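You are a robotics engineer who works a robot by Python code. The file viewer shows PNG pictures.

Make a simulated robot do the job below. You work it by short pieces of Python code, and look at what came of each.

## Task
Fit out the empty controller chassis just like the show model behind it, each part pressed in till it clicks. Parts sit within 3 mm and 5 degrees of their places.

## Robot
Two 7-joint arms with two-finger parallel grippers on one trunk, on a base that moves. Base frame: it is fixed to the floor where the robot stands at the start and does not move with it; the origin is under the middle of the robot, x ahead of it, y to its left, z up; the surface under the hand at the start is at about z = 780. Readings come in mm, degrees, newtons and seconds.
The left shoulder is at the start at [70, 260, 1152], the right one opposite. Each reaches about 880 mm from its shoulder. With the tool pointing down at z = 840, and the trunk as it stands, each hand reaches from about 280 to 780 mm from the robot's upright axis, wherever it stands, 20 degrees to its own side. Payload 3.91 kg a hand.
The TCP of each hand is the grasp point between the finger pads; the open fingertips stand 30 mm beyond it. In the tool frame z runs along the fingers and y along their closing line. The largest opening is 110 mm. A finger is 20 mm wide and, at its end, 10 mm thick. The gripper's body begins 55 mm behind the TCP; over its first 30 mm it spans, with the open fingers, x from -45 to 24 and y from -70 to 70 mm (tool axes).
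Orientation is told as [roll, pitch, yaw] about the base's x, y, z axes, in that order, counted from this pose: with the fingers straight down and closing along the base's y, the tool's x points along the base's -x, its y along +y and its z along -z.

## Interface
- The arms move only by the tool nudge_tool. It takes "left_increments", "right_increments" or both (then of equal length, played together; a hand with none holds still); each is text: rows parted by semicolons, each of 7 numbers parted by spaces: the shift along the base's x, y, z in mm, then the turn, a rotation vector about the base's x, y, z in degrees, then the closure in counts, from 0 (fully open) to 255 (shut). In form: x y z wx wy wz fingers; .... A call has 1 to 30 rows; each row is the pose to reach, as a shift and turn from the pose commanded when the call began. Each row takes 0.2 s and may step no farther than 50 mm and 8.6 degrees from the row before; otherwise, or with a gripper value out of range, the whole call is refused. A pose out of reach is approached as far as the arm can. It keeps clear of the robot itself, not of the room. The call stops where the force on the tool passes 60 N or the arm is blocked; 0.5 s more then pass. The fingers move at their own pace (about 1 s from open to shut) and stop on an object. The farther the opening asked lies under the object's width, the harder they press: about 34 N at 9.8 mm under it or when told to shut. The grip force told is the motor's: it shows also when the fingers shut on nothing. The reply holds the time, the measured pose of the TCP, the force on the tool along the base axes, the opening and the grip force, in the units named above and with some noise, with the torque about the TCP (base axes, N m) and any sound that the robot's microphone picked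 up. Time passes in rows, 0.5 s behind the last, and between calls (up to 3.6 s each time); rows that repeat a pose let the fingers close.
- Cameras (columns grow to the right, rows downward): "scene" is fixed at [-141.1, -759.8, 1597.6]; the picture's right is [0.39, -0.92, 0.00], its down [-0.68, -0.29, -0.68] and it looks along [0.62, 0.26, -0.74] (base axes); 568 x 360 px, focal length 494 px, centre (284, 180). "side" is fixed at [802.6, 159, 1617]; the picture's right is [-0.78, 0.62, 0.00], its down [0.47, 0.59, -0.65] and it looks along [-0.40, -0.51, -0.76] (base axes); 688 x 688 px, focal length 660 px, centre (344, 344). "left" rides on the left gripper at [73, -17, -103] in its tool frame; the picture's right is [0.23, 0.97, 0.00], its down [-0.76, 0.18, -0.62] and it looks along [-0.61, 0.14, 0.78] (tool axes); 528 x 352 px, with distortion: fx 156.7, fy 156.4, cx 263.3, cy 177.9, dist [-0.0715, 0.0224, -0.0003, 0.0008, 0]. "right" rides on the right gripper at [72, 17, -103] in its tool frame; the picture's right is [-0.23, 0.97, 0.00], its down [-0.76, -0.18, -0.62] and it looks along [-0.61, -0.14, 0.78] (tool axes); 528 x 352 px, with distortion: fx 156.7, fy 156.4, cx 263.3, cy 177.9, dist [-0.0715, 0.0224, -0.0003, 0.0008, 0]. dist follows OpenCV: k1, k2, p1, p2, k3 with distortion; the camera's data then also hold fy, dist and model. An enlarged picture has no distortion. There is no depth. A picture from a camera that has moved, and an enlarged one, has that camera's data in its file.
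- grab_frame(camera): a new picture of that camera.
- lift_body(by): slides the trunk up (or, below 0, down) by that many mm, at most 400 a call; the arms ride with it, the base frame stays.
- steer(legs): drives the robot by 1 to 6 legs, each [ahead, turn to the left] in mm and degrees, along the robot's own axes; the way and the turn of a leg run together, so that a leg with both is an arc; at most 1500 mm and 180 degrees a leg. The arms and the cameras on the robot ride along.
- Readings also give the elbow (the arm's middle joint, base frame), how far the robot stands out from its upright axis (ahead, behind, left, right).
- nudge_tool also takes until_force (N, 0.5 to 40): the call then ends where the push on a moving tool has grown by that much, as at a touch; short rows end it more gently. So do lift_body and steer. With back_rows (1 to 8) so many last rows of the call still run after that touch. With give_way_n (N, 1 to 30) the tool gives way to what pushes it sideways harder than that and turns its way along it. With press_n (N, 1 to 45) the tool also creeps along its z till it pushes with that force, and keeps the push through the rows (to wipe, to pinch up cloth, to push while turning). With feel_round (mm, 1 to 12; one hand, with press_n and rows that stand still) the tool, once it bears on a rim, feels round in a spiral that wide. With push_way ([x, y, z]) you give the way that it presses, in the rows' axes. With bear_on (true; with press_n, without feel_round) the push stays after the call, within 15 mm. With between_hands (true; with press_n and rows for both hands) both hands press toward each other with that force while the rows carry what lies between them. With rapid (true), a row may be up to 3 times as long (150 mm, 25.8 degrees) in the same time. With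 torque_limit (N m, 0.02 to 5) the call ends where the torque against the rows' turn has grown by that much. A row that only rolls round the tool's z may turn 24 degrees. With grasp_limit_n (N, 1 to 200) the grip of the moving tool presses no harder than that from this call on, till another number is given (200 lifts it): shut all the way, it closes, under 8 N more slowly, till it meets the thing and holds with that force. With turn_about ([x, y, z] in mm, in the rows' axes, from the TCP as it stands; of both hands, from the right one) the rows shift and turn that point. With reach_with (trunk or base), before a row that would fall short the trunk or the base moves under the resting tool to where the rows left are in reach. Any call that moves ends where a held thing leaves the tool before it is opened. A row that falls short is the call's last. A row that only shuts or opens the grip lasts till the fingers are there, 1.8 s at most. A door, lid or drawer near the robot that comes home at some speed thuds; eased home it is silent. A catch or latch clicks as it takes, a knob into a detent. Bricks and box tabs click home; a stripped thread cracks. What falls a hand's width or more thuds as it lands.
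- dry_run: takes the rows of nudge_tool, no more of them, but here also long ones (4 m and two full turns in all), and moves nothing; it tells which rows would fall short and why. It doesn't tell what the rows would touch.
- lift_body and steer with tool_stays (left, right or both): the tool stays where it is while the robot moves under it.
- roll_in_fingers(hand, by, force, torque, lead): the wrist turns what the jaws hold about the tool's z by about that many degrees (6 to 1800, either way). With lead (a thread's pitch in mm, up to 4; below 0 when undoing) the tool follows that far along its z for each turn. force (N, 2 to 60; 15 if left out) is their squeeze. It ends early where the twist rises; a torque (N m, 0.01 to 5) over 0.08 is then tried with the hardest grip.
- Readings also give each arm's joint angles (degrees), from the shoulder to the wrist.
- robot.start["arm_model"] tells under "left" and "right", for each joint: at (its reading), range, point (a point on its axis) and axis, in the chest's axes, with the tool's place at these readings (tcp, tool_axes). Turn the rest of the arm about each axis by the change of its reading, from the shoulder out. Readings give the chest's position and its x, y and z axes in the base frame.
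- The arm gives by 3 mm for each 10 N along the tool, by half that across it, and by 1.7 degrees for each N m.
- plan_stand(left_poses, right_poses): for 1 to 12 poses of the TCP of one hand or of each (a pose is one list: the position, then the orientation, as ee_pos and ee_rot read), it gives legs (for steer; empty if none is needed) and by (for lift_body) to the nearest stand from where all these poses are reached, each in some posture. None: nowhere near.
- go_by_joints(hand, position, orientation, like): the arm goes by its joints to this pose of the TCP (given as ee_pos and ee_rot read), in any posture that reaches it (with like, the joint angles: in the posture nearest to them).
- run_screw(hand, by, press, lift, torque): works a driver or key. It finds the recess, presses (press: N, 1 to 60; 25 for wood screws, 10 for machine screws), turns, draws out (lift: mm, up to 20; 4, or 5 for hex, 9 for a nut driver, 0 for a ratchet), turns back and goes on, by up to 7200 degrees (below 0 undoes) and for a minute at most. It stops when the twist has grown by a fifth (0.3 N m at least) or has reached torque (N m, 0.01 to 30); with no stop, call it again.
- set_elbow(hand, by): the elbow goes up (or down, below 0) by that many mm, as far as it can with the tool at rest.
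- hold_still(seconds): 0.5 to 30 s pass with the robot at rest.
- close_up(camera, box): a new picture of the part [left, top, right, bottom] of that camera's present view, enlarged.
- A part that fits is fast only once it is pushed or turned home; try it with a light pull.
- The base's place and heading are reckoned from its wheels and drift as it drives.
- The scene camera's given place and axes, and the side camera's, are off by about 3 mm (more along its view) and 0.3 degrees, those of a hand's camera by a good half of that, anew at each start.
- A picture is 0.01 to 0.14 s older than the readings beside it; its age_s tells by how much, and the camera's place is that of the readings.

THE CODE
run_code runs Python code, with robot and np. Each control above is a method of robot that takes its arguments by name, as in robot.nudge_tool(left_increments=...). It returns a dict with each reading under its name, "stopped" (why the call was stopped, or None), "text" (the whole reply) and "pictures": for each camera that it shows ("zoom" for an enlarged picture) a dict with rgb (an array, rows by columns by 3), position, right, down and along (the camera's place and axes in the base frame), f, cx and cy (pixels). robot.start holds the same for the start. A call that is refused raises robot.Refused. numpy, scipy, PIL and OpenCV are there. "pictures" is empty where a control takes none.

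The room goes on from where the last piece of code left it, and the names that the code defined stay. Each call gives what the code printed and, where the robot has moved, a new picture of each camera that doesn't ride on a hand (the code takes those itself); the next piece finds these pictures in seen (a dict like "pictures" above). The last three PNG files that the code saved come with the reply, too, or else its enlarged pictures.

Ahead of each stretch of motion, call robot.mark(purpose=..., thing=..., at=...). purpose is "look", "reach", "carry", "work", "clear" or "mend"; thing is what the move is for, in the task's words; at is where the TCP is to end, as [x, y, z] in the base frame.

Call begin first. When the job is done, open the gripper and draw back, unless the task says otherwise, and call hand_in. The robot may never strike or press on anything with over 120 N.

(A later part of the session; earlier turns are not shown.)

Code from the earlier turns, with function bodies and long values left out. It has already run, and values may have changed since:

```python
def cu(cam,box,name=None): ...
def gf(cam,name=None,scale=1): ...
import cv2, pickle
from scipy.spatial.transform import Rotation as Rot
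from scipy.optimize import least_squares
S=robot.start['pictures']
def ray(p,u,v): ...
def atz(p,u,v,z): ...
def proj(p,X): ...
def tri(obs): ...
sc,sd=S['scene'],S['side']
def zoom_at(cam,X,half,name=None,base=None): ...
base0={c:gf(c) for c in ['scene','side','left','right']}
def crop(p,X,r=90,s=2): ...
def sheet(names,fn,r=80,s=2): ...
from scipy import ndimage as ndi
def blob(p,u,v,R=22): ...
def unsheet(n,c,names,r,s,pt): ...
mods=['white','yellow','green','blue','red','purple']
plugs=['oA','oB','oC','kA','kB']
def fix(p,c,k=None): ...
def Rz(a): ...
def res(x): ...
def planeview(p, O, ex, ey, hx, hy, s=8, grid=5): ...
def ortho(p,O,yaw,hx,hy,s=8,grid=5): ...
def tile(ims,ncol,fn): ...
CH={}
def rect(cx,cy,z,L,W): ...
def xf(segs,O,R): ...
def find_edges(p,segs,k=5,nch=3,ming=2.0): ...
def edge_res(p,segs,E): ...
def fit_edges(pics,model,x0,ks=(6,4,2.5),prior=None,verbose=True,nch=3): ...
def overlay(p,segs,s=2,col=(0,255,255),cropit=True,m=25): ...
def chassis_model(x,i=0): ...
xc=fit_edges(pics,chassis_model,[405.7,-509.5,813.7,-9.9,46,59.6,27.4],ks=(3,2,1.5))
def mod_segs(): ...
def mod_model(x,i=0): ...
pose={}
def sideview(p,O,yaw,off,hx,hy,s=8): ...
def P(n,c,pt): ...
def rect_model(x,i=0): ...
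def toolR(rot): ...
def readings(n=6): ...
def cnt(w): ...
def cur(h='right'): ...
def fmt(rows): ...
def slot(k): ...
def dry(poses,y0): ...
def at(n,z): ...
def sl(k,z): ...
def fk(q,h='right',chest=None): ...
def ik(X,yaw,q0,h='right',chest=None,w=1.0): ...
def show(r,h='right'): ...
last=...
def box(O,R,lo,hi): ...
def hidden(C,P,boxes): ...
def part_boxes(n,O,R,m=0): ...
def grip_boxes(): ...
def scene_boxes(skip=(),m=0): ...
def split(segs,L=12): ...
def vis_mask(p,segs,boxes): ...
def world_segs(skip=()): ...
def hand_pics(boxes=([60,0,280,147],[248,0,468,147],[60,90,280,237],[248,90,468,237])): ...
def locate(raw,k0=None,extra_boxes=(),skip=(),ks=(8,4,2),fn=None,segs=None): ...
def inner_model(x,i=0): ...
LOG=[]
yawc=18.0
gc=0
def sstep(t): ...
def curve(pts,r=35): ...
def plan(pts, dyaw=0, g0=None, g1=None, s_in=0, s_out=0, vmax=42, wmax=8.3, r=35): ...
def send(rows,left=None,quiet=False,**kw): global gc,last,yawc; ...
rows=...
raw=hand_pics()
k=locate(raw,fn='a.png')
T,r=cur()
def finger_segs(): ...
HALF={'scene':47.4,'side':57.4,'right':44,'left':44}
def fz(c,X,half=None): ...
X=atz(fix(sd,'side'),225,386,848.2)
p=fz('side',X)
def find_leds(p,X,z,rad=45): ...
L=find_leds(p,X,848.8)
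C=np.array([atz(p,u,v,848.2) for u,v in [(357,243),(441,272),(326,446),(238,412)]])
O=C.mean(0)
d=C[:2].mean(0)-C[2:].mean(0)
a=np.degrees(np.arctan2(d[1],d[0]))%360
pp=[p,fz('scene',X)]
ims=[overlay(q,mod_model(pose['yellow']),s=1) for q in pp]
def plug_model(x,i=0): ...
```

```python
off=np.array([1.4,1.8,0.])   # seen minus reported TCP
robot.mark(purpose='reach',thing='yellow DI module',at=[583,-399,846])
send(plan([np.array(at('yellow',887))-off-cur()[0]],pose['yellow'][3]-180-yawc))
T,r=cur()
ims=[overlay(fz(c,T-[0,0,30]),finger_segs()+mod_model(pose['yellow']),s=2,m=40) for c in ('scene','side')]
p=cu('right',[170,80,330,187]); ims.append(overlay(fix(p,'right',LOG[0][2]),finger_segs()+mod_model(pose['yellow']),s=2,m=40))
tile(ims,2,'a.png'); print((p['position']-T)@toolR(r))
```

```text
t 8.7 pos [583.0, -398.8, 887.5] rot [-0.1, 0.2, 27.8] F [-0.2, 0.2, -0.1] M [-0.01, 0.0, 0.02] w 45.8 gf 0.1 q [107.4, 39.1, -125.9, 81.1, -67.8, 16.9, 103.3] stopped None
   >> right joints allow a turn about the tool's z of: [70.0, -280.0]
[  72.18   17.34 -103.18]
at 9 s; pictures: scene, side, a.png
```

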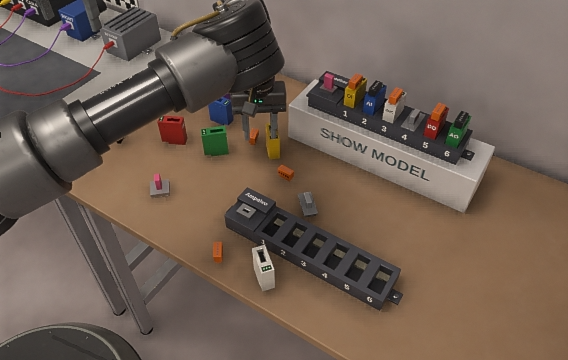

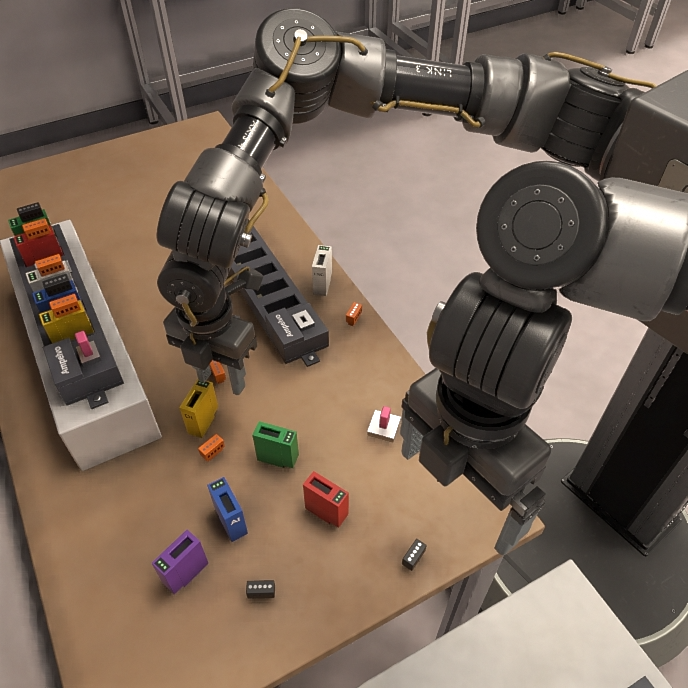

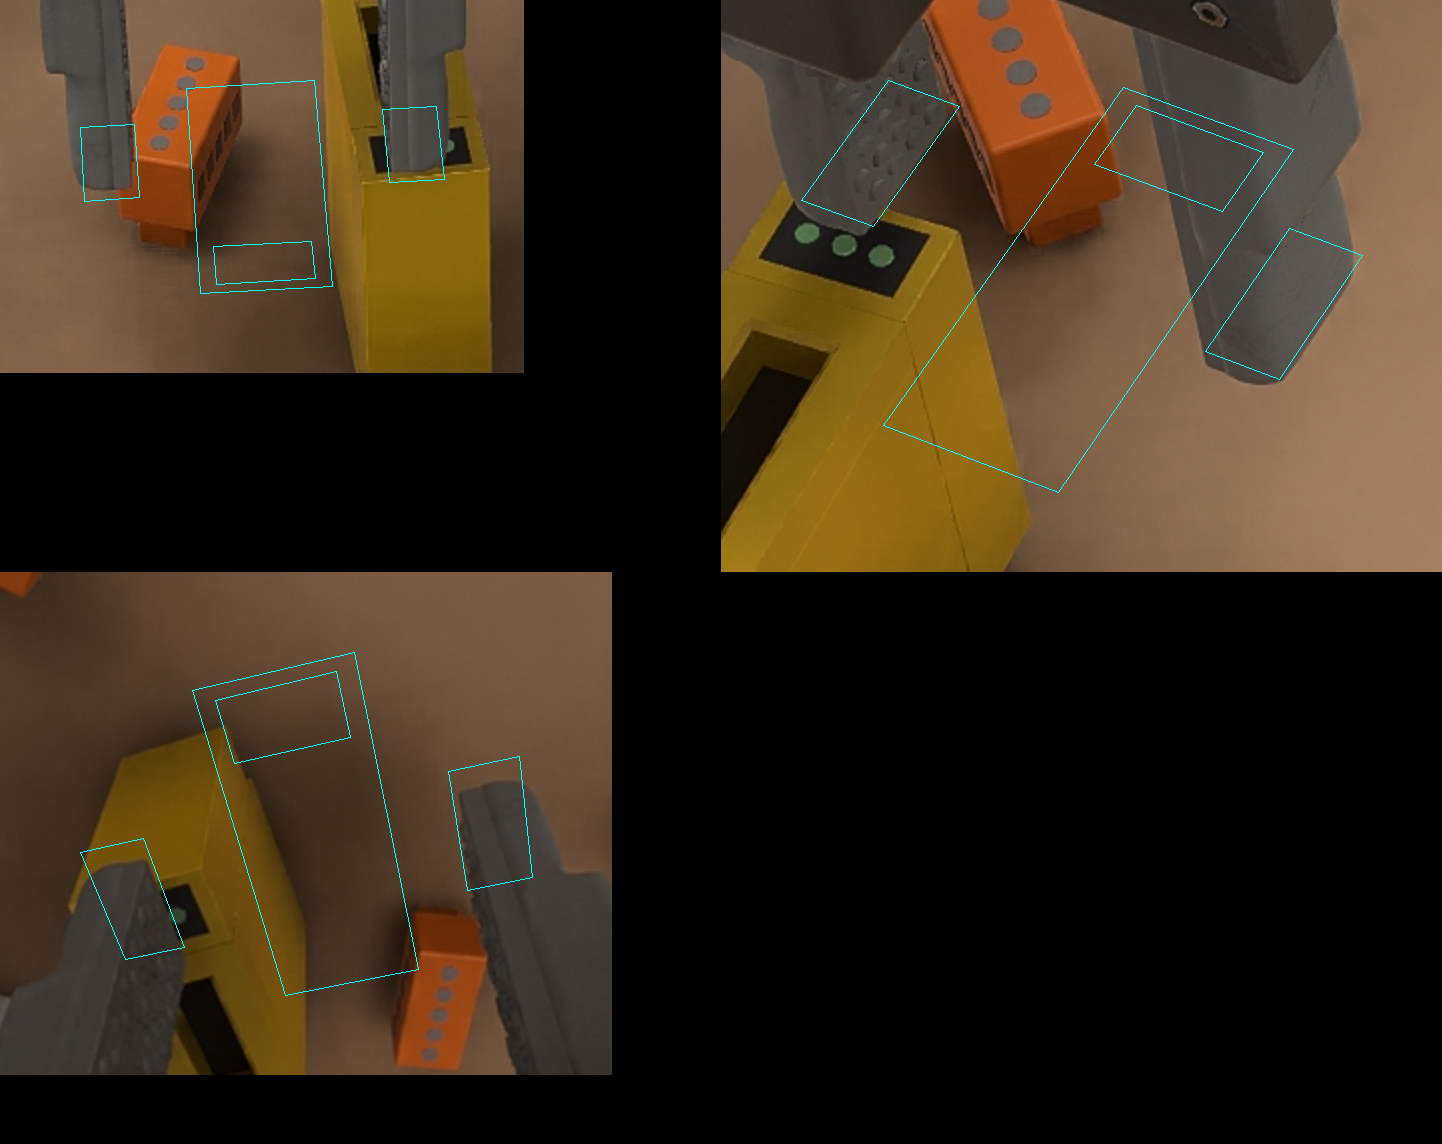

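```python
def refit_mod(n,x0,cs=('side','scene'),ks=(8,4,2.5)):
    pp=[fz(c,x0[:3]) for c in cs]
    x=fit_edges(pp,mod_model,x0,ks=ks,prior=np.array([5,5,.05,5]))
    return x,pp
def edge_score(p,segs):
    g=p.get('_g')
    if g is None:
        im=cv2.GaussianBlur(p['rgb'].astype(np.float32),(0,0),1.5)
        g=p['_g']=np.sqrt(np.sqrt((cv2.Sobel(im,-1,1,0)**2+cv2.Sobel(im,-1,0,1)**2).sum(2)))
    P=np.concatenate([np.linspace(a,b,10) for a,b in segs]); uv=proj(p,P)
    return ndi.map_coordinates(g,[uv[:,1],uv[:,0]],order=1).mean()
def search(p,model,x0,R=10,A=12,st=1.0,sa=3):
    best=max(((edge_score(p,model([x0[0]+dx,x0[1]+dy,x0[2],x0[3]+da])),dx,dy,da) for dx in np.arange(-R,R+.1,st) for dy in np.arange(-R,R+.1,st) for da in np.arange(-A,A+.1,sa)))
    return np.array([x0[0]+best[1],x0[1]+best[2],x0[2],x0[3]+best[3]])
X=atz(fix(sd,'side'),196,394.5,848.2); p=fz('side',X)
x1=search(p,mod_model,[*X,213]); x1,pp=refit_mod('yellow',x1,cs=('side',),ks=(4,2.5))
last=robot.hold_still(seconds=1.0); show(last)
p2=fz('side',X)
tile([overlay(q,mod_model(x1),s=1,cropit=False) for q in (pp[0],p2)],2,'a.png')
```

```text
fit [ 622.11 -409.92  848.2   211.96] +- [0.05 0.06 0.05 0.17] n [22] med 0.18
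t 9.7 pos [583.1, -399.0, 887.5] rot [-0.2, 0.2, 27.8] F [0.0, -0.1, -0.5] M [0.04, -0.01, 0.02] w 45.8 gf 0.0 q [107.4, 39.2, -125.9, 81.2, -67.7, 16.8, 103.4] stopped None
at 10 s; pictures: scene, side, a.png
```

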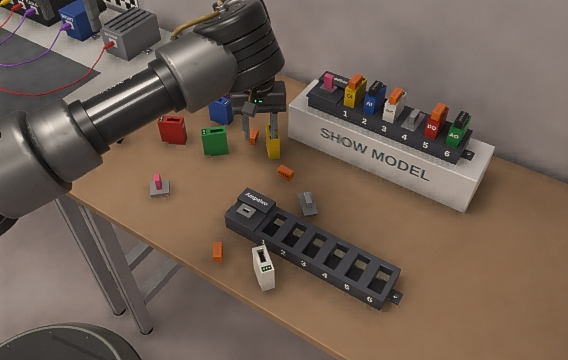

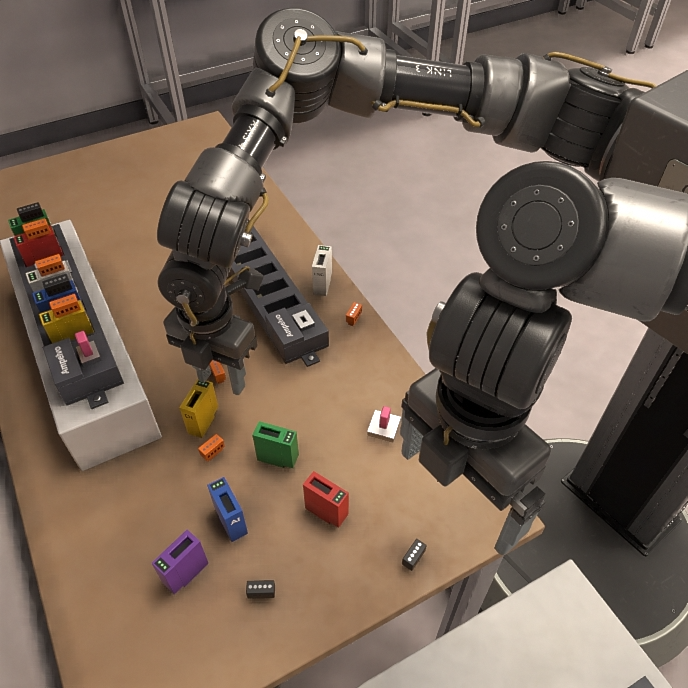

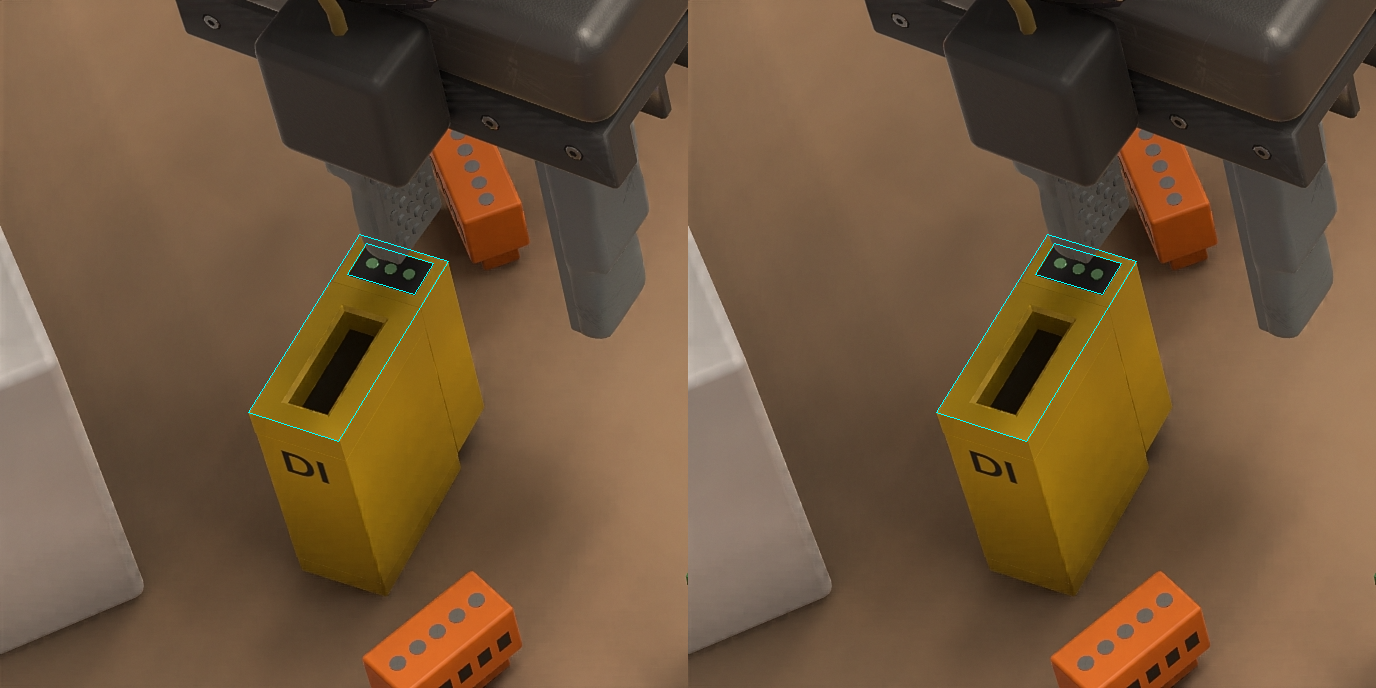

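```python
pose['yellow']=x1
robot.mark(purpose='reach',thing='yellow DI module',at=[621,-412,846])
send(plan([np.array(at('yellow',885))-off-cur()[0]],pose['yellow'][3]-180-yawc))
T,r=cur()
ims=[overlay(fz(c,T-[0,0,30]),finger_segs()+mod_model(pose['yellow']),s=2,m=40) for c in ('scene','side')]
p=cu('right',[170,80,330,187]); ims.append(overlay(fix(p,'right',LOG[0][2]),finger_segs()+mod_model(pose['yellow']),s=2,m=40))
tile(ims,2,'a.png'); print((p['position']-T)@toolR(r))
```

```text
t 10.6 pos [619.9, -412.4, 884.5] rot [0.1, 0.3, 31.7] F [-0.3, 0.3, -0.5] M [0.02, 0.01, 0.0] w 45.8 gf 0.0 q [105.2, 34.0, -128.5, 67.3, -67.0, 22.9, 92.1] stopped None
   >> right joints allow a turn about the tool's z of: [90.0, -270.0]
[  71.36   16.65 -104.6 ]
at 11 s; pictures: scene, side, a.png
```

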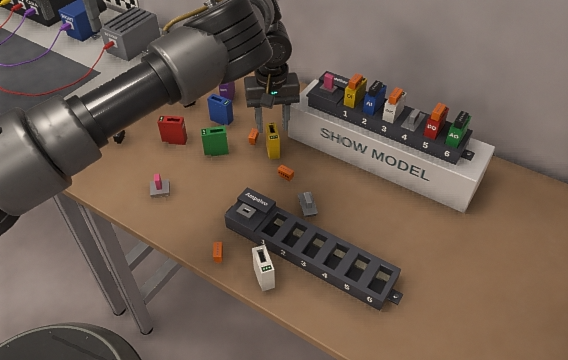

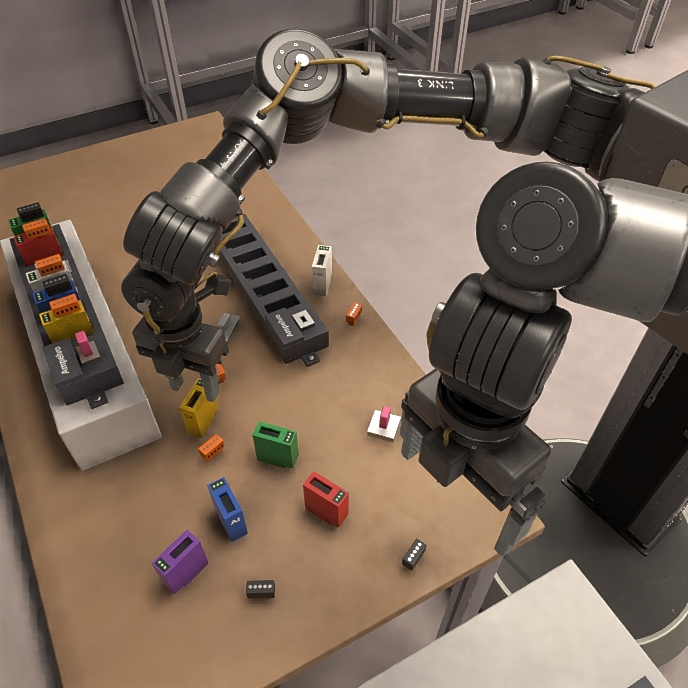

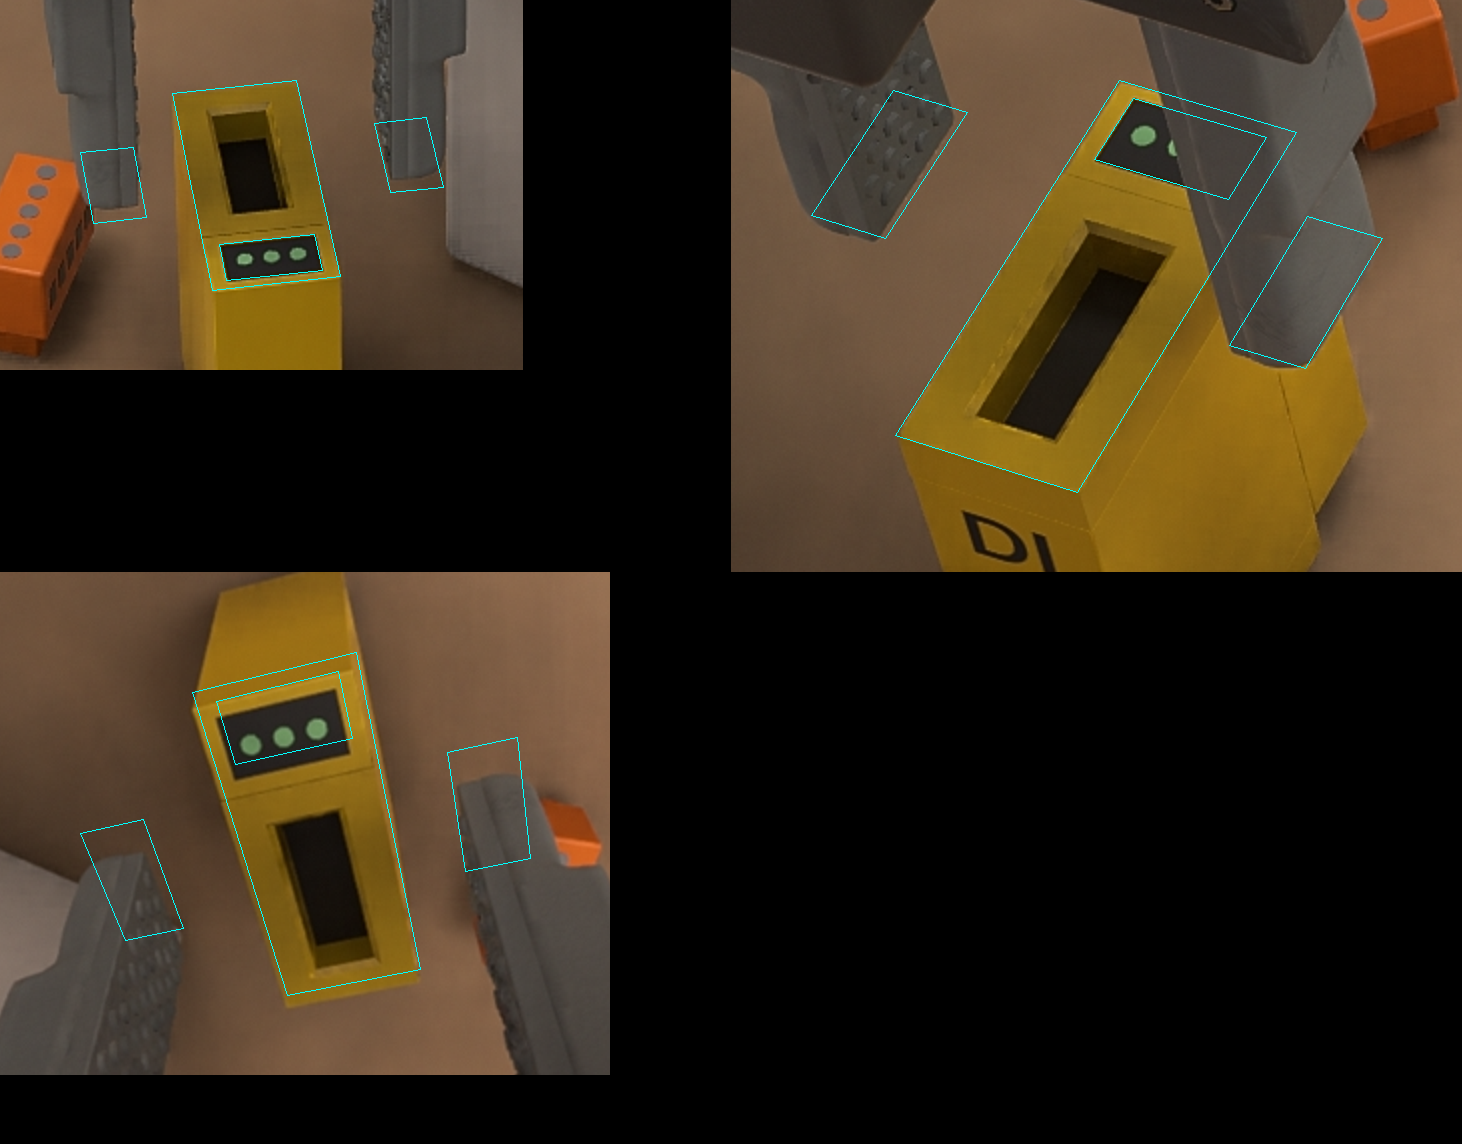

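```python
a=fix(CH[1,'scene'],'scene'); b=fix(CH[1,'side'],'side')
for n,pa,pb in [('block FR',(757-568,126),(422,368)),('block RR',(816-568,57),(303,412)),('head FR',(683-568,235),(563,338))]:
    X,e=tri([(a,*pa),(b,*pb)]); print(n,(X-xc[:3])@Rz(xc[3]),e)
# nominal hand-eye as the mean of what has been read
HE=[((np.array(robot.start['right_ee_pos']),np.array(robot.start['right_ee_rot'])),S['right'])]+[(l[0],l[1]) for l in LOG]+[(cur(),p)]
Hp=np.mean([(q['position']-T)@toolR(r) for (T,r),q in HE],0)
HR=Rot.from_matrix([toolR(r).T@np.stack([q['right'],q['down'],q['along']],1) for (T,r),q in HE]).mean().as_matrix()
print(Hp); print(HR.T.round(3).tolist())
pre_y=(cur(),p)
d=np.array([622.1,-409.9,855.])-np.array([1.6,1.4,0])-cur()[0]
rows=plan([d],0.2); rows=np.vstack([rows,np.r_[rows[-1,:6],255]])
send(rows)
p=cu('right',[150,50,350,183],'a.png')
```

```text
block FR [ 3.98 23.53 15.25] [0.68, 0.68]
block RR [39.36 23.4  15.53] [0.55, 0.55]
head FR [-39.45  22.92   4.92] [0.28, 0.28]
[  72.14   17.52 -103.84]
[[-0.229, 0.973, -0.0], [-0.76, -0.179, -0.625], [-0.608, -0.143, 0.781]]
t 12.3 pos [620.7, -409.8, 855.7] rot [-0.1, 0.2, 32.1] F [0.6, 0.4, 0.9] M [-0.03, 0.01, -0.01] w 23.4 gf 33.7 q [100.5, 34.0, -125.1, 65.1, -66.9, 19.9, 90.3] stopped None
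   >> right joints allow a turn about the tool's z of: [90.0, -270.0]
at 12 s; pictures: scene, side, a.png
```

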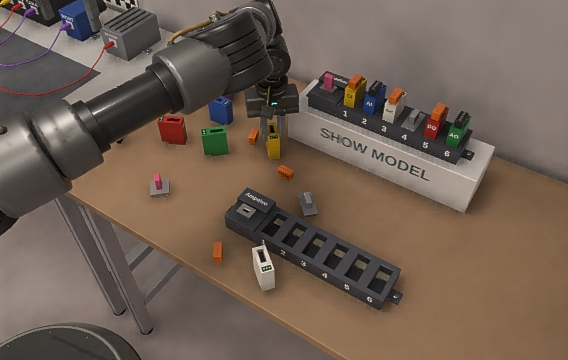

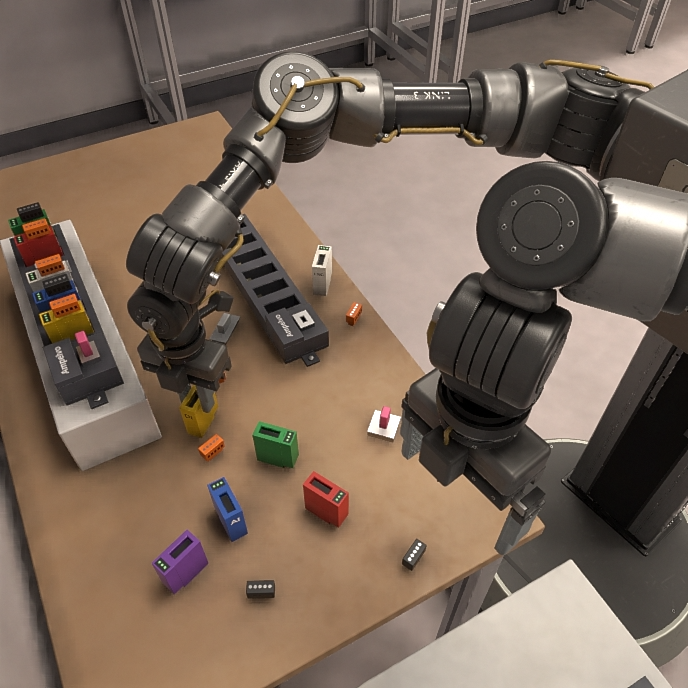

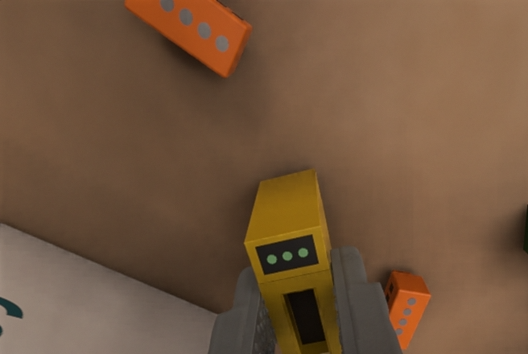

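```python
def campic(p,T=np.zeros(3),R=np.eye(3)):
    q=dict(p); q['position']=T+R@Hp; q['right'],q['down'],q['along']=(R@HR).T; q['cx']=p['cx']-.5; q['cy']=p['cy']-.5; return q
def rv(v): return Rot.from_rotvec(np.radians(v)).as_matrix()
FL=np.diag([-1.,1,-1])
# "hand frame": origin TCP, axes = base axes at yaw 0 (camera on the -x side)
def part_segs(n):
    A=lambda *v: np.array(v,float)
    if n in mods:
        s=rect(0,0,0,56,24)+rect(21,0,.2,10,18)+rect(-7.4,0,-1.5,27.6,9.6)
        for x,h in ((28,-61),(-28,-67)): s+=[(A(x,12,0),A(x,12,h)),(A(x,-12,0),A(x,-12,h)),(A(x,-12,h),A(x,12,h))]
        return s
def fit_pose(pics,segs,O,R,boxes_fn,ks=(8,4,2),prior=(2,2,2,1,1,1),tag='',L=8):
    segs=split(segs,L); x=np.zeros(6)
    P=lambda x:(O+x[:3],rv(x[3:])@R)
    for kk in ks:
        W=xf(segs,*P(x)); bx=boxes_fn(*P(x))
        I=[np.nonzero(vis_mask(p,W,bx))[0] for p in pics]
        Es=[find_edges(p,[W[i] for i in ii],kk,1) for p,ii in zip(pics,I)]
        def f(x):
            W=xf(segs,*P(x)); return np.concatenate([edge_res(p,[W[i] for i in ii],E)/.4 for p,ii,E in zip(pics,I,Es)]+[x/prior])
        s=least_squares(f,x,loss='cauchy' if kk<5 else 'soft_l1',f_scale=1.5); x=s.x
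    print(' ',tag,'pos',O+x[:3],'rot',x[3:],'+-',np.sqrt(np.diag(np.linalg.inv(s.jac.T@s.jac))),'n',[len(E) for E in Es],'med',round(float(np.median(abs(s.fun))*.4),2))
    W=xf(segs,*P(x))
    return (*P(x),[[W[i] for i in ii] for ii in I])
def hand_boxes():
    w=last['right_width']/2; Z=np.zeros(3)
    return [box(Z,FL,[-12,w-.3,-60],[12,w+16,32]),box(Z,FL,[-12,-w-16,-60],[12,-w+.3,32]),box(Z,FL,[-47,-62,-140],[26,62,-53])]
def in_hand(n,O,R,ks=(8,4,2),prior=(2,2,2,1,1,1),bx=(175,100,340,210)):
    p=campic(cu('right',list(bx)),R=FL)
    O,R,V=fit_pose([p],part_segs(n),np.array(O,float),R,lambda O,R: hand_boxes()+(part_boxes(n,O-[0,0,2],R,-1)),ks,prior,'in hand')
    return O,R,overlay(p,V[0],s=2,cropit=False)
hO,hR,im=in_hand('yellow',[0,0,-7.5],Rz(180)); im.save('a.png')
T,r=pre_y[0]; q=campic(pre_y[1],R=FL)
_=fit_pose([q],part_segs('yellow'),np.array([0,0,-36.5]),Rz(180),lambda O,R: part_boxes('yellow',O-[0,0,2],R,-1),tag='before')
x,pp=refit_mod('yellow',pose['yellow'],ks=(4,2))
```

```text
in hand pos [ 2.07  0.96 -7.94] rot [ 0.16 -0.22 -0.02] +- [0.1  0.07 0.22 0.17 0.08 0.13] n [41] med 0.2
  before pos [  0.52   1.49 -36.62] rot [-0.21 -2.26  0.58] +- [0.18 0.06 0.41 0.15 0.15 0.12] n [37] med 0.22
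  fit [ 622.12 -410.05  848.19  212.11] +- [0.05 0.05 0.04 0.16] n [12, 20] med 0.15
at 12 s; pictures: a.png
```

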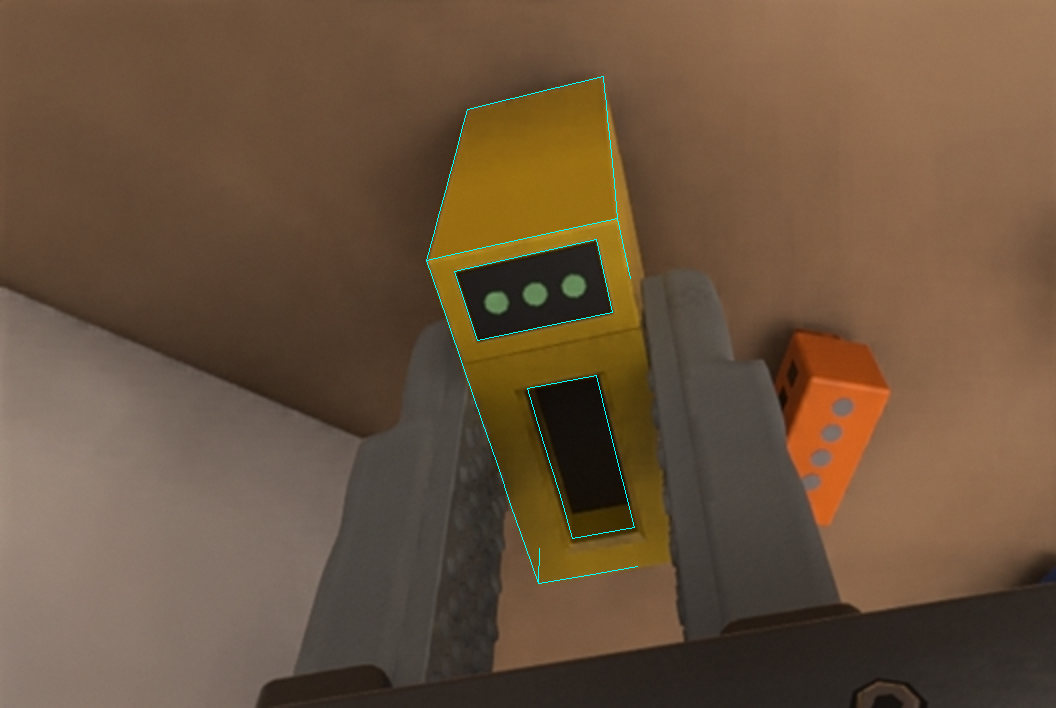

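```python
off=np.array([0.8,-0.6,0.3])
def carry(target_top,yaw_t,zc,hO,left=None,s_in=25,s_out=15):
    T=cur()[0]; G=np.array(target_top)-Rz(yaw_t)@hO-off
    rows=plan([[0,0,zc-T[2]],[*(G-T)[:2],zc-T[2]],G-T],yaw_t-yawc,s_in=s_in,s_out=s_out,r=30)
    return rows,G
rows,G=carry(slot(1)+[0,0,67+6],170.03,930,hO); print(len(rows),G)
print(robot.dry_run(right_increments=fmt(rows))['text'])
robot.mark(purpose='carry',thing='yellow DI module',at=G.tolist())
send(rows)
hO,hR,im=in_hand('yellow',hO,hR,ks=(5,3,2))
def chassis_segs(skip=()):
    s=world_segs(skip)
    s+=split(xf([(np.array([40,23,0.]),np.array([40,-253,0.])),(np.array([-40,23,0.]),np.array([-40,-253,0.])),(np.array([-40,-253,0.]),np.array([40,-253,0.]))],xc[:3],Rz(xc[3])),20)
    return s
def locate_hand(n=None,hO=None,hR=None,ks=(10,5,2.5),boxes=([100,50,280,170],[240,30,420,150],[120,110,300,230],[230,100,410,220]),segs=None,fn='a.png'):
    # pose of the hand frame in the measured world, from the hand camera
    raw=[cu('right',list(b)) for b in boxes]
    T,r=cur(); T=T+off; R=toolR(r)@FL
    W=chassis_segs((n,)) if segs is None else segs; x=np.zeros(6)
    P=lambda x:(T+x[:3],rv(x[3:])@R)
    pc=lambda x:[campic(p,P(x)[0],P(x)[1]@FL) for p in raw]
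    for kk in ks:
        O,Q=P(x); hb=hand_boxes()+(part_boxes(n,hO,hR,1.) if n else [])
        bx=scene_boxes((n,),-.6)+[(O+Q@o,Q@rr,lo,hi) for o,rr,lo,hi in hb]
        ps=pc(x); V=[[s for s,m in zip(W,vis_mask(p,W,bx)) if m] for p in ps]
        Es=[find_edges(p,v,kk,1) for p,v in zip(ps,V)]
        f=lambda x: np.concatenate([edge_res(p,v,E)/.4 for p,v,E in zip(pc(x),V,Es)]+[x/[2,2,2,.3,.3,.3]])
        s=least_squares(f,x,loss='cauchy' if kk<6 else 'soft_l1',f_scale=1.5); x=s.x
    print('  hand: seen-reported',x[:3]+off,'rot',x[3:],'+-',np.sqrt(np.diag(np.linalg.inv(s.jac.T@s.jac))),'n',[len(E) for E in Es],'med',round(float(np.median(abs(s.fun))*.4),2))
    if fn: tile([overlay(p,v,s=1,cropit=False) for p,v in zip(pc(x),V)],2,fn)
    return P(x)
HO,HQ=locate_hand('yellow',hO,hR)
def misfit(HO,HQ,hO,hR,depth,S,yaw):
    O=HO+HQ@hO; R=HQ@hR; B=O+R@[0,0,-depth]
    e=B-S; w=np.degrees(Rot.from_matrix(R@Rz(yaw).T).as_rotvec())
    print('  foot minus hole',e,'turn',w); return e,w
e,w=misfit(HO,HQ,hO,hR,67,slot(1),xc[3])
tile([overlay(fz(c,slot(1)+[0,0,30]),xf(part_segs('yellow'),HO+HQ@hO,HQ@hR),s=2,m=40) for c in ('scene','side')],2,'b.png')
```

```text
19 [ 407.35 -508.45  894.9 ]
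every row is in reach
t 16.8 pos [408.7, -509.1, 895.6] rot [-0.1, -0.1, 169.8] F [-0.2, -0.3, -0.3] M [-0.02, -0.02, -0.05] w 23.4 gf 34.1 q [124.4, 70.7, -134.6, 111.9, -75.2, 5.8, -42.2] stopped None
   >> right joints allow a turn about the tool's z of: [210.0, -130.0]
  in hand pos [ 1.98  0.93 -7.76] rot [-0.02  0.11 -0.2 ] +- [0.1  0.07 0.2  0.16 0.08 0.14] n [41] med 0.11
  hand: seen-reported [ 3.36  1.75 -0.58] rot [-0.04  0.04  0.12] +- [0.13 0.09 0.12 0.05 0.1  0.03] n [9, 62, 13, 44] med 0.08
  foot minus hole [3.69 1.66 6.  ] turn [-0.05  0.25 -0.32]
at 17 s; pictures: scene, side, a.png, b.png
```

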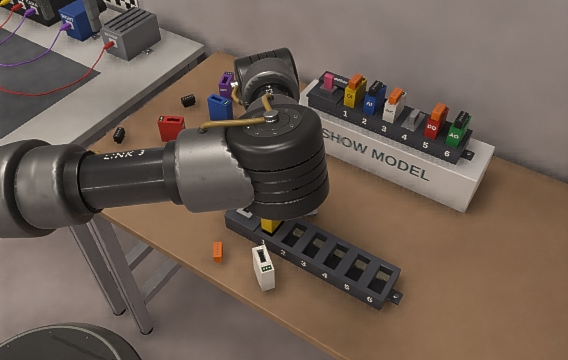

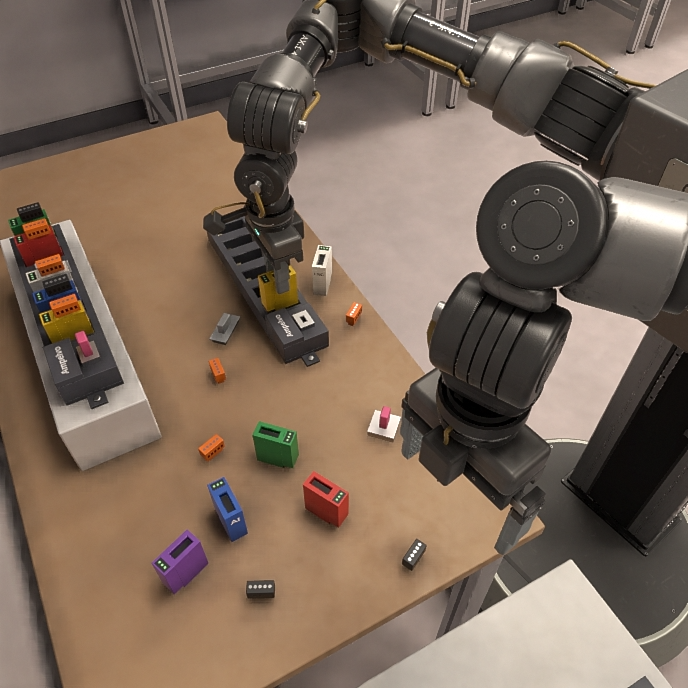

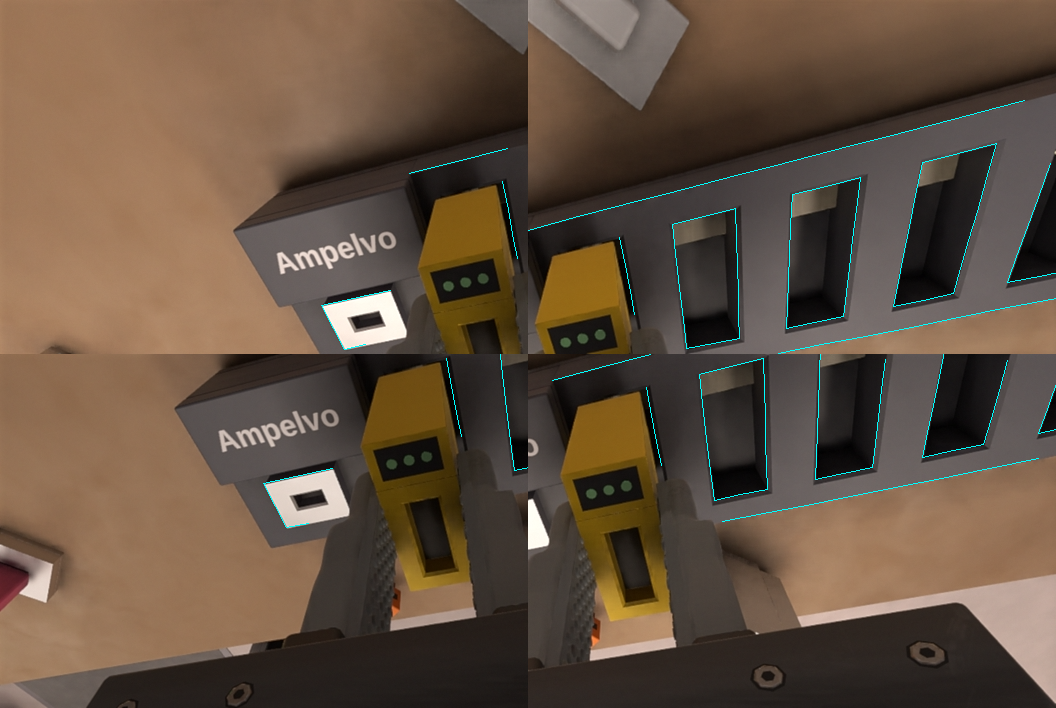

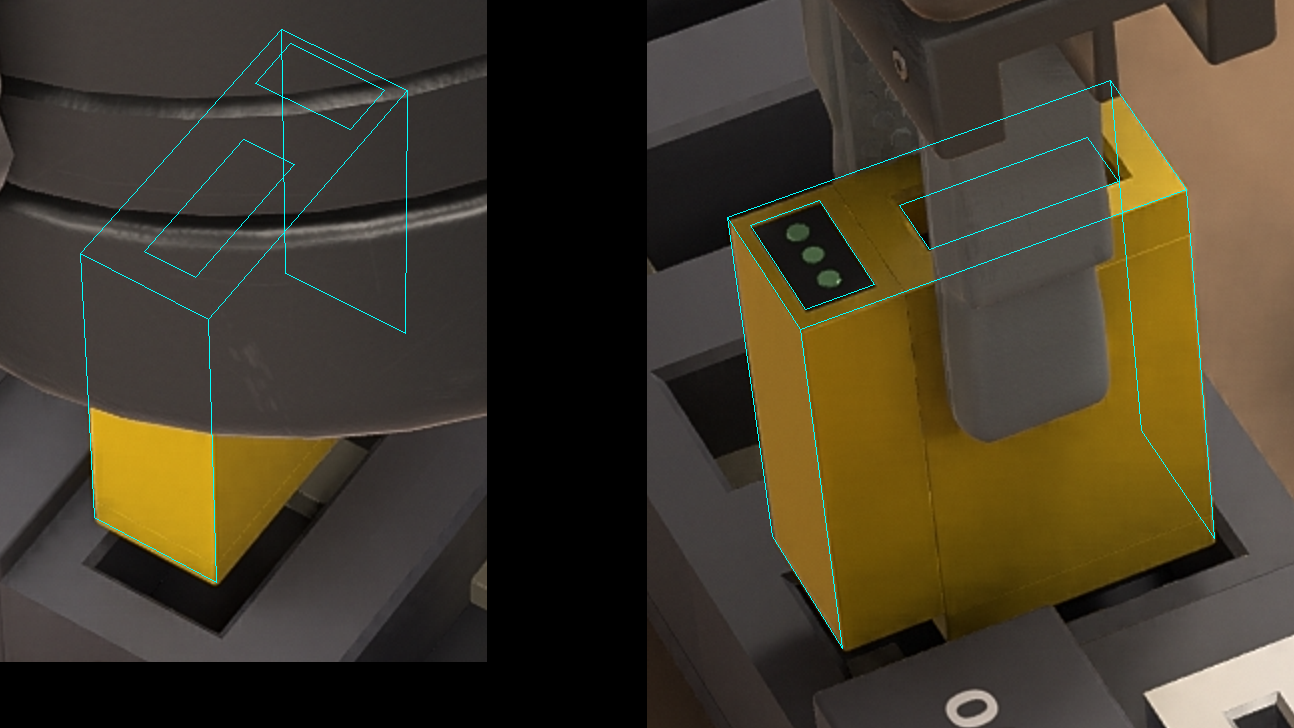

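```python
def down_rows(e,w,depth,first=2.0):
    zs=[first/2,first]+list(np.arange(first+4,depth,4.9))+[depth]
    rows=[[-e[0],-e[1],-z,-w[0],-w[1],-w[2],gc] for z in zs]
    rows[0][0]*=.7; rows[0][1]*=.7
    return np.array(rows)
robot.mark(purpose='work',thing='yellow DI module',at=(cur()[0]-e-[0,0,24]).tolist())
z0=cur()[0][2]
send(down_rows(e,[0,0,w[2]],32),until_force=10)
print('travel',z0-cur()[0][2])
def seat_top(n,k,z=857.2):
    S=slot(k); pp=[fz(c,[*S[:2],z]) for c in ('side',)]
    def bf(O,R):
        T,r=cur(); return grip_boxes()+scene_boxes((n,),-.6)+part_boxes(n,O-[0,0,2],R,-1)+[box(S,Rz(xc[3]),[-40,-30,-40],[40,30,0])]
    O,R,V=fit_pose(pp,part_segs(n),np.array([*S[:2],z]),Rz(xc[3]),bf,ks=(12,5,2),prior=(.1,.1,5,.2,.2,.2),tag='seat')
    tile([overlay(p,v,s=2,m=50) for p,v in zip(pp,V)],2,'a.png'); return O
seat_top('yellow',1,cur()[0][2]-8.3)
```

```text
t 19.1 pos [405.1, -511.6, 870.1] rot [-0.1, -0.6, 170.3] F [-1.2, 1.3, -4.8] M [0.17, 0.12, 0.01] w 23.4 gf 33.8 q [118.1, 71.6, -131.2, 110.5, -74.0, 3.7, -44.1] stopped stopped in row 9 (right hand): the force on the tool changed by as much as was asked; the commanded pose now lies on the row's line, as far along as the tool got
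   >> right joints allow a turn about the tool's z of: [210.0, -130.0] | stopped in row 9 (right hand): the force on the tool changed by as much as was asked; the commanded pose now lies on the row's line, as far along as the tool got
travel 25.5
  seat pos [ 407.1  -509.66  862.57] rot [0.07 1.04 0.28] +- [0.07 0.1  0.15 0.18 0.14 0.14] n [33] med 0.12
at 19 s; pictures: scene, side, a.png
```

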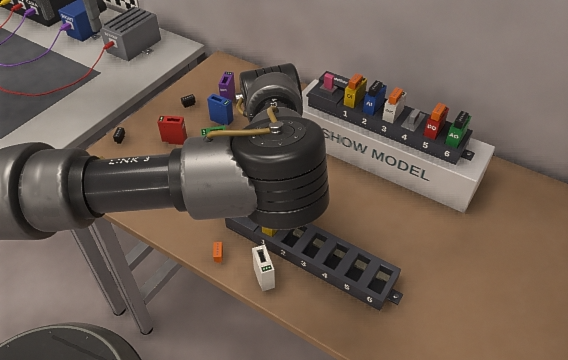

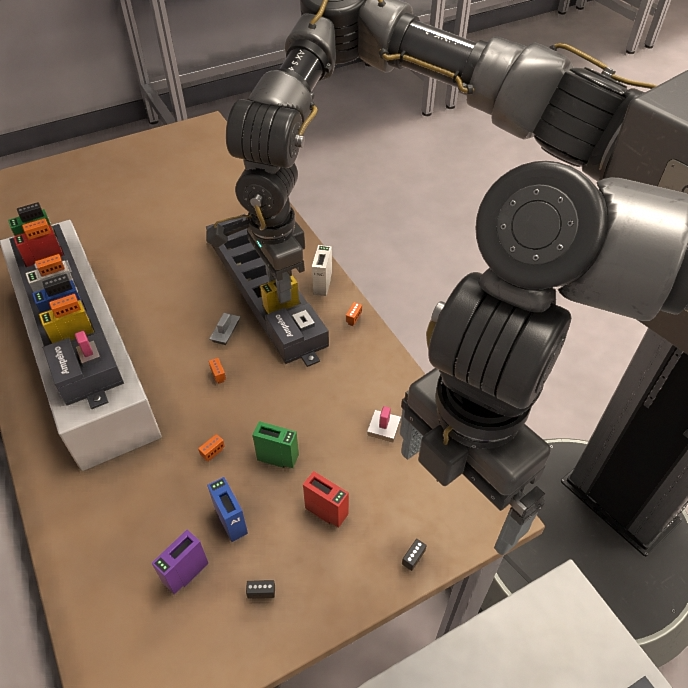

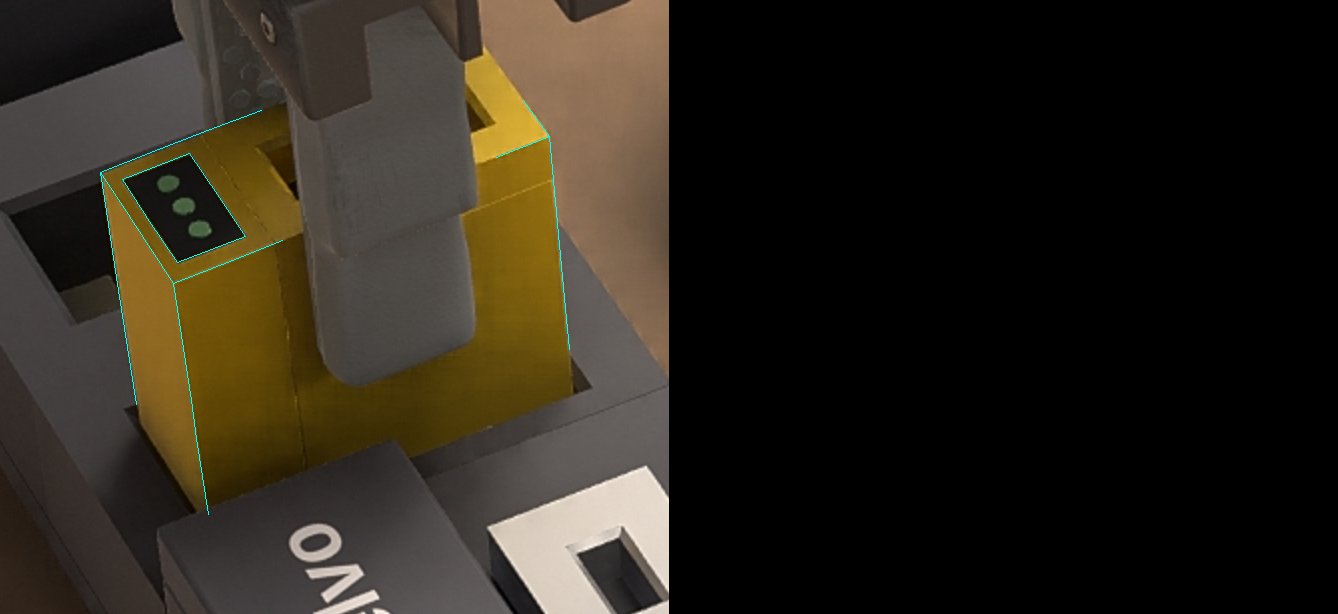

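```python
still=lambda n: np.array([[0,0,0,0,0,0,gc]]*n,float)
send(still(6),press_n=28)
print('travel',z0-cur()[0][2])
seat_top('yellow',1,cur()[0][2]-7.8)
```

```text
t 20.5 pos [403.5, -511.0, 864.2] rot [0.1, 0.0, 170.3] F [-7.3, -0.5, 27.8] M [-0.02, 0.25, -0.04] w 23.4 gf 34.4 q [116.5, 71.6, -131.1, 110.2, -72.6, 2.4, -44.3] stopped None
   >> right joints allow a turn about the tool's z of: [210.0, -130.0] | heard: snap
travel 31.399999999999977
  seat pos [ 406.05 -509.68  855.64] rot [-0.06  0.16  0.23] +- [0.08 0.11 0.16 0.17 0.14 0.15] n [29] med 0.12
at 21 s; pictures: scene, side, a.png
```

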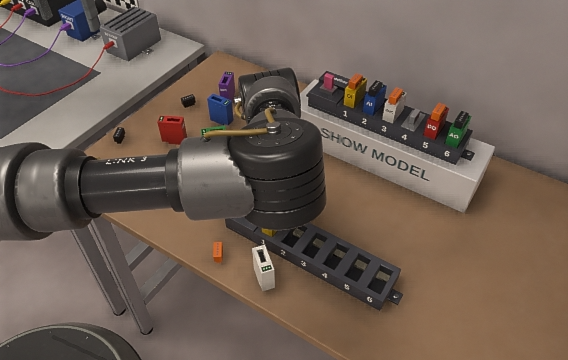

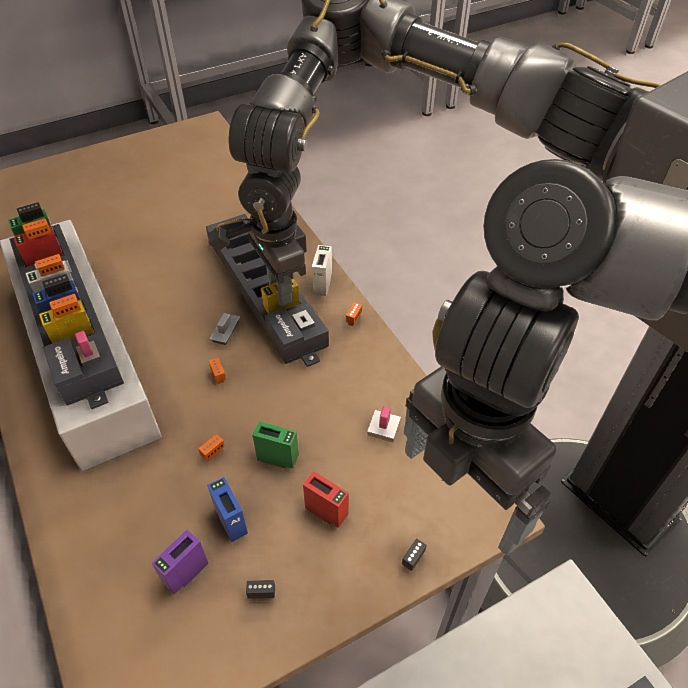

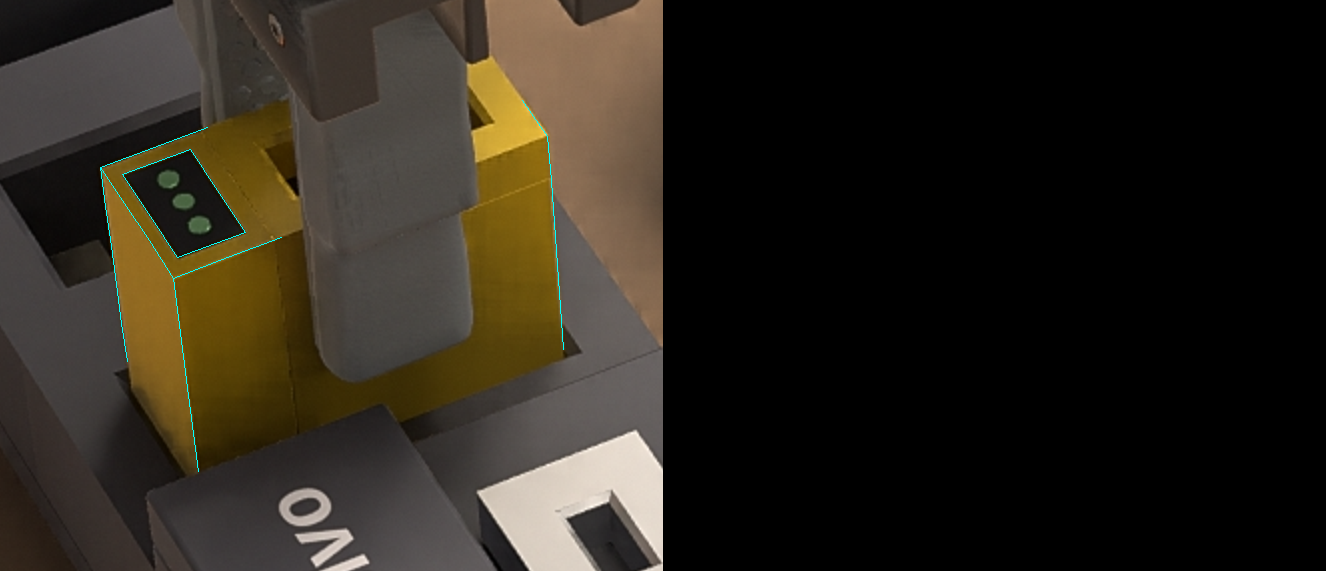

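```python
print(last['text'])
send(np.array([[0,0,2.0,0,0,0,gc]]))
print(last['chest position'],last['chest axes'])
```

```text
time_s: 20.5
left_ee_pos: [541.0, -0.4, 1096.0]
left_ee_rot: [-0.1, -0.2, 0.0]
left_ft_force: [-0.6, 0.5, -0.3]
left_mean force: [-0.04, -0.14, -0.19]
left_moment: [-0.01, 0.02, 0.0]
left_width: 109.9
left_finger_force: 0.1
left_joint angles: [122.7, -6.0, -107.0, 69.0, -83.7, 37.5, 162.1]
left_elbow: [388.6, 191.0, 1347.0]
right_ee_pos: [403.5, -511.0, 864.2]
right_ee_rot: [0.1, 0.0, 170.3]
right_ft_force: [-7.3, -0.5, 27.8]
right_mean force: [-4.47, -0.13, 14.12]
right_moment: [-0.02, 0.25, -0.04]
right_width: 23.4
right_finger_force: 34.4
right_joint angles: [116.5, 71.6, -131.1, 110.2, -72.6, 2.4, -44.3]
right_elbow: [207.0, -612.4, 1196.0]
right joints allow a turn about the tool's z of: [210.0, -130.0]
trunk travel left (down, up): [-662.0, 278.0]
robot x, y, heading: [2.6, -3.6, -0.2]
stands out: [591.0, 284.0, 325.0, 687.0]
chest position: [-3.2, 2.8, 1151.5]
chest axes: [[1.0, -0.0003, 0.0026], [0.0004, 1.0, -0.0021], [-0.0026, 0.0021, 1.0]]
heard: snap
t 21.0 pos [403.5, -511.0, 864.2] rot [0.1, 0.0, 170.3] F [-7.2, -0.1, 23.6] M [-0.04, 0.15, -0.04] w 23.4 gf 34.2 q [116.6, 71.7, -131.0, 110.4, -72.8, 2.3, -44.3] stopped None
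   >> right joints allow a turn about the tool's z of: [210.0, -130.0]
[-2.8, 2.4, 1151.2] [[1.0, -0.0001, 0.0022], [0.0001, 1.0, -0.0018], [-0.0022, 0.0018, 1.0]]
at 21 s; pictures: scene, side
```

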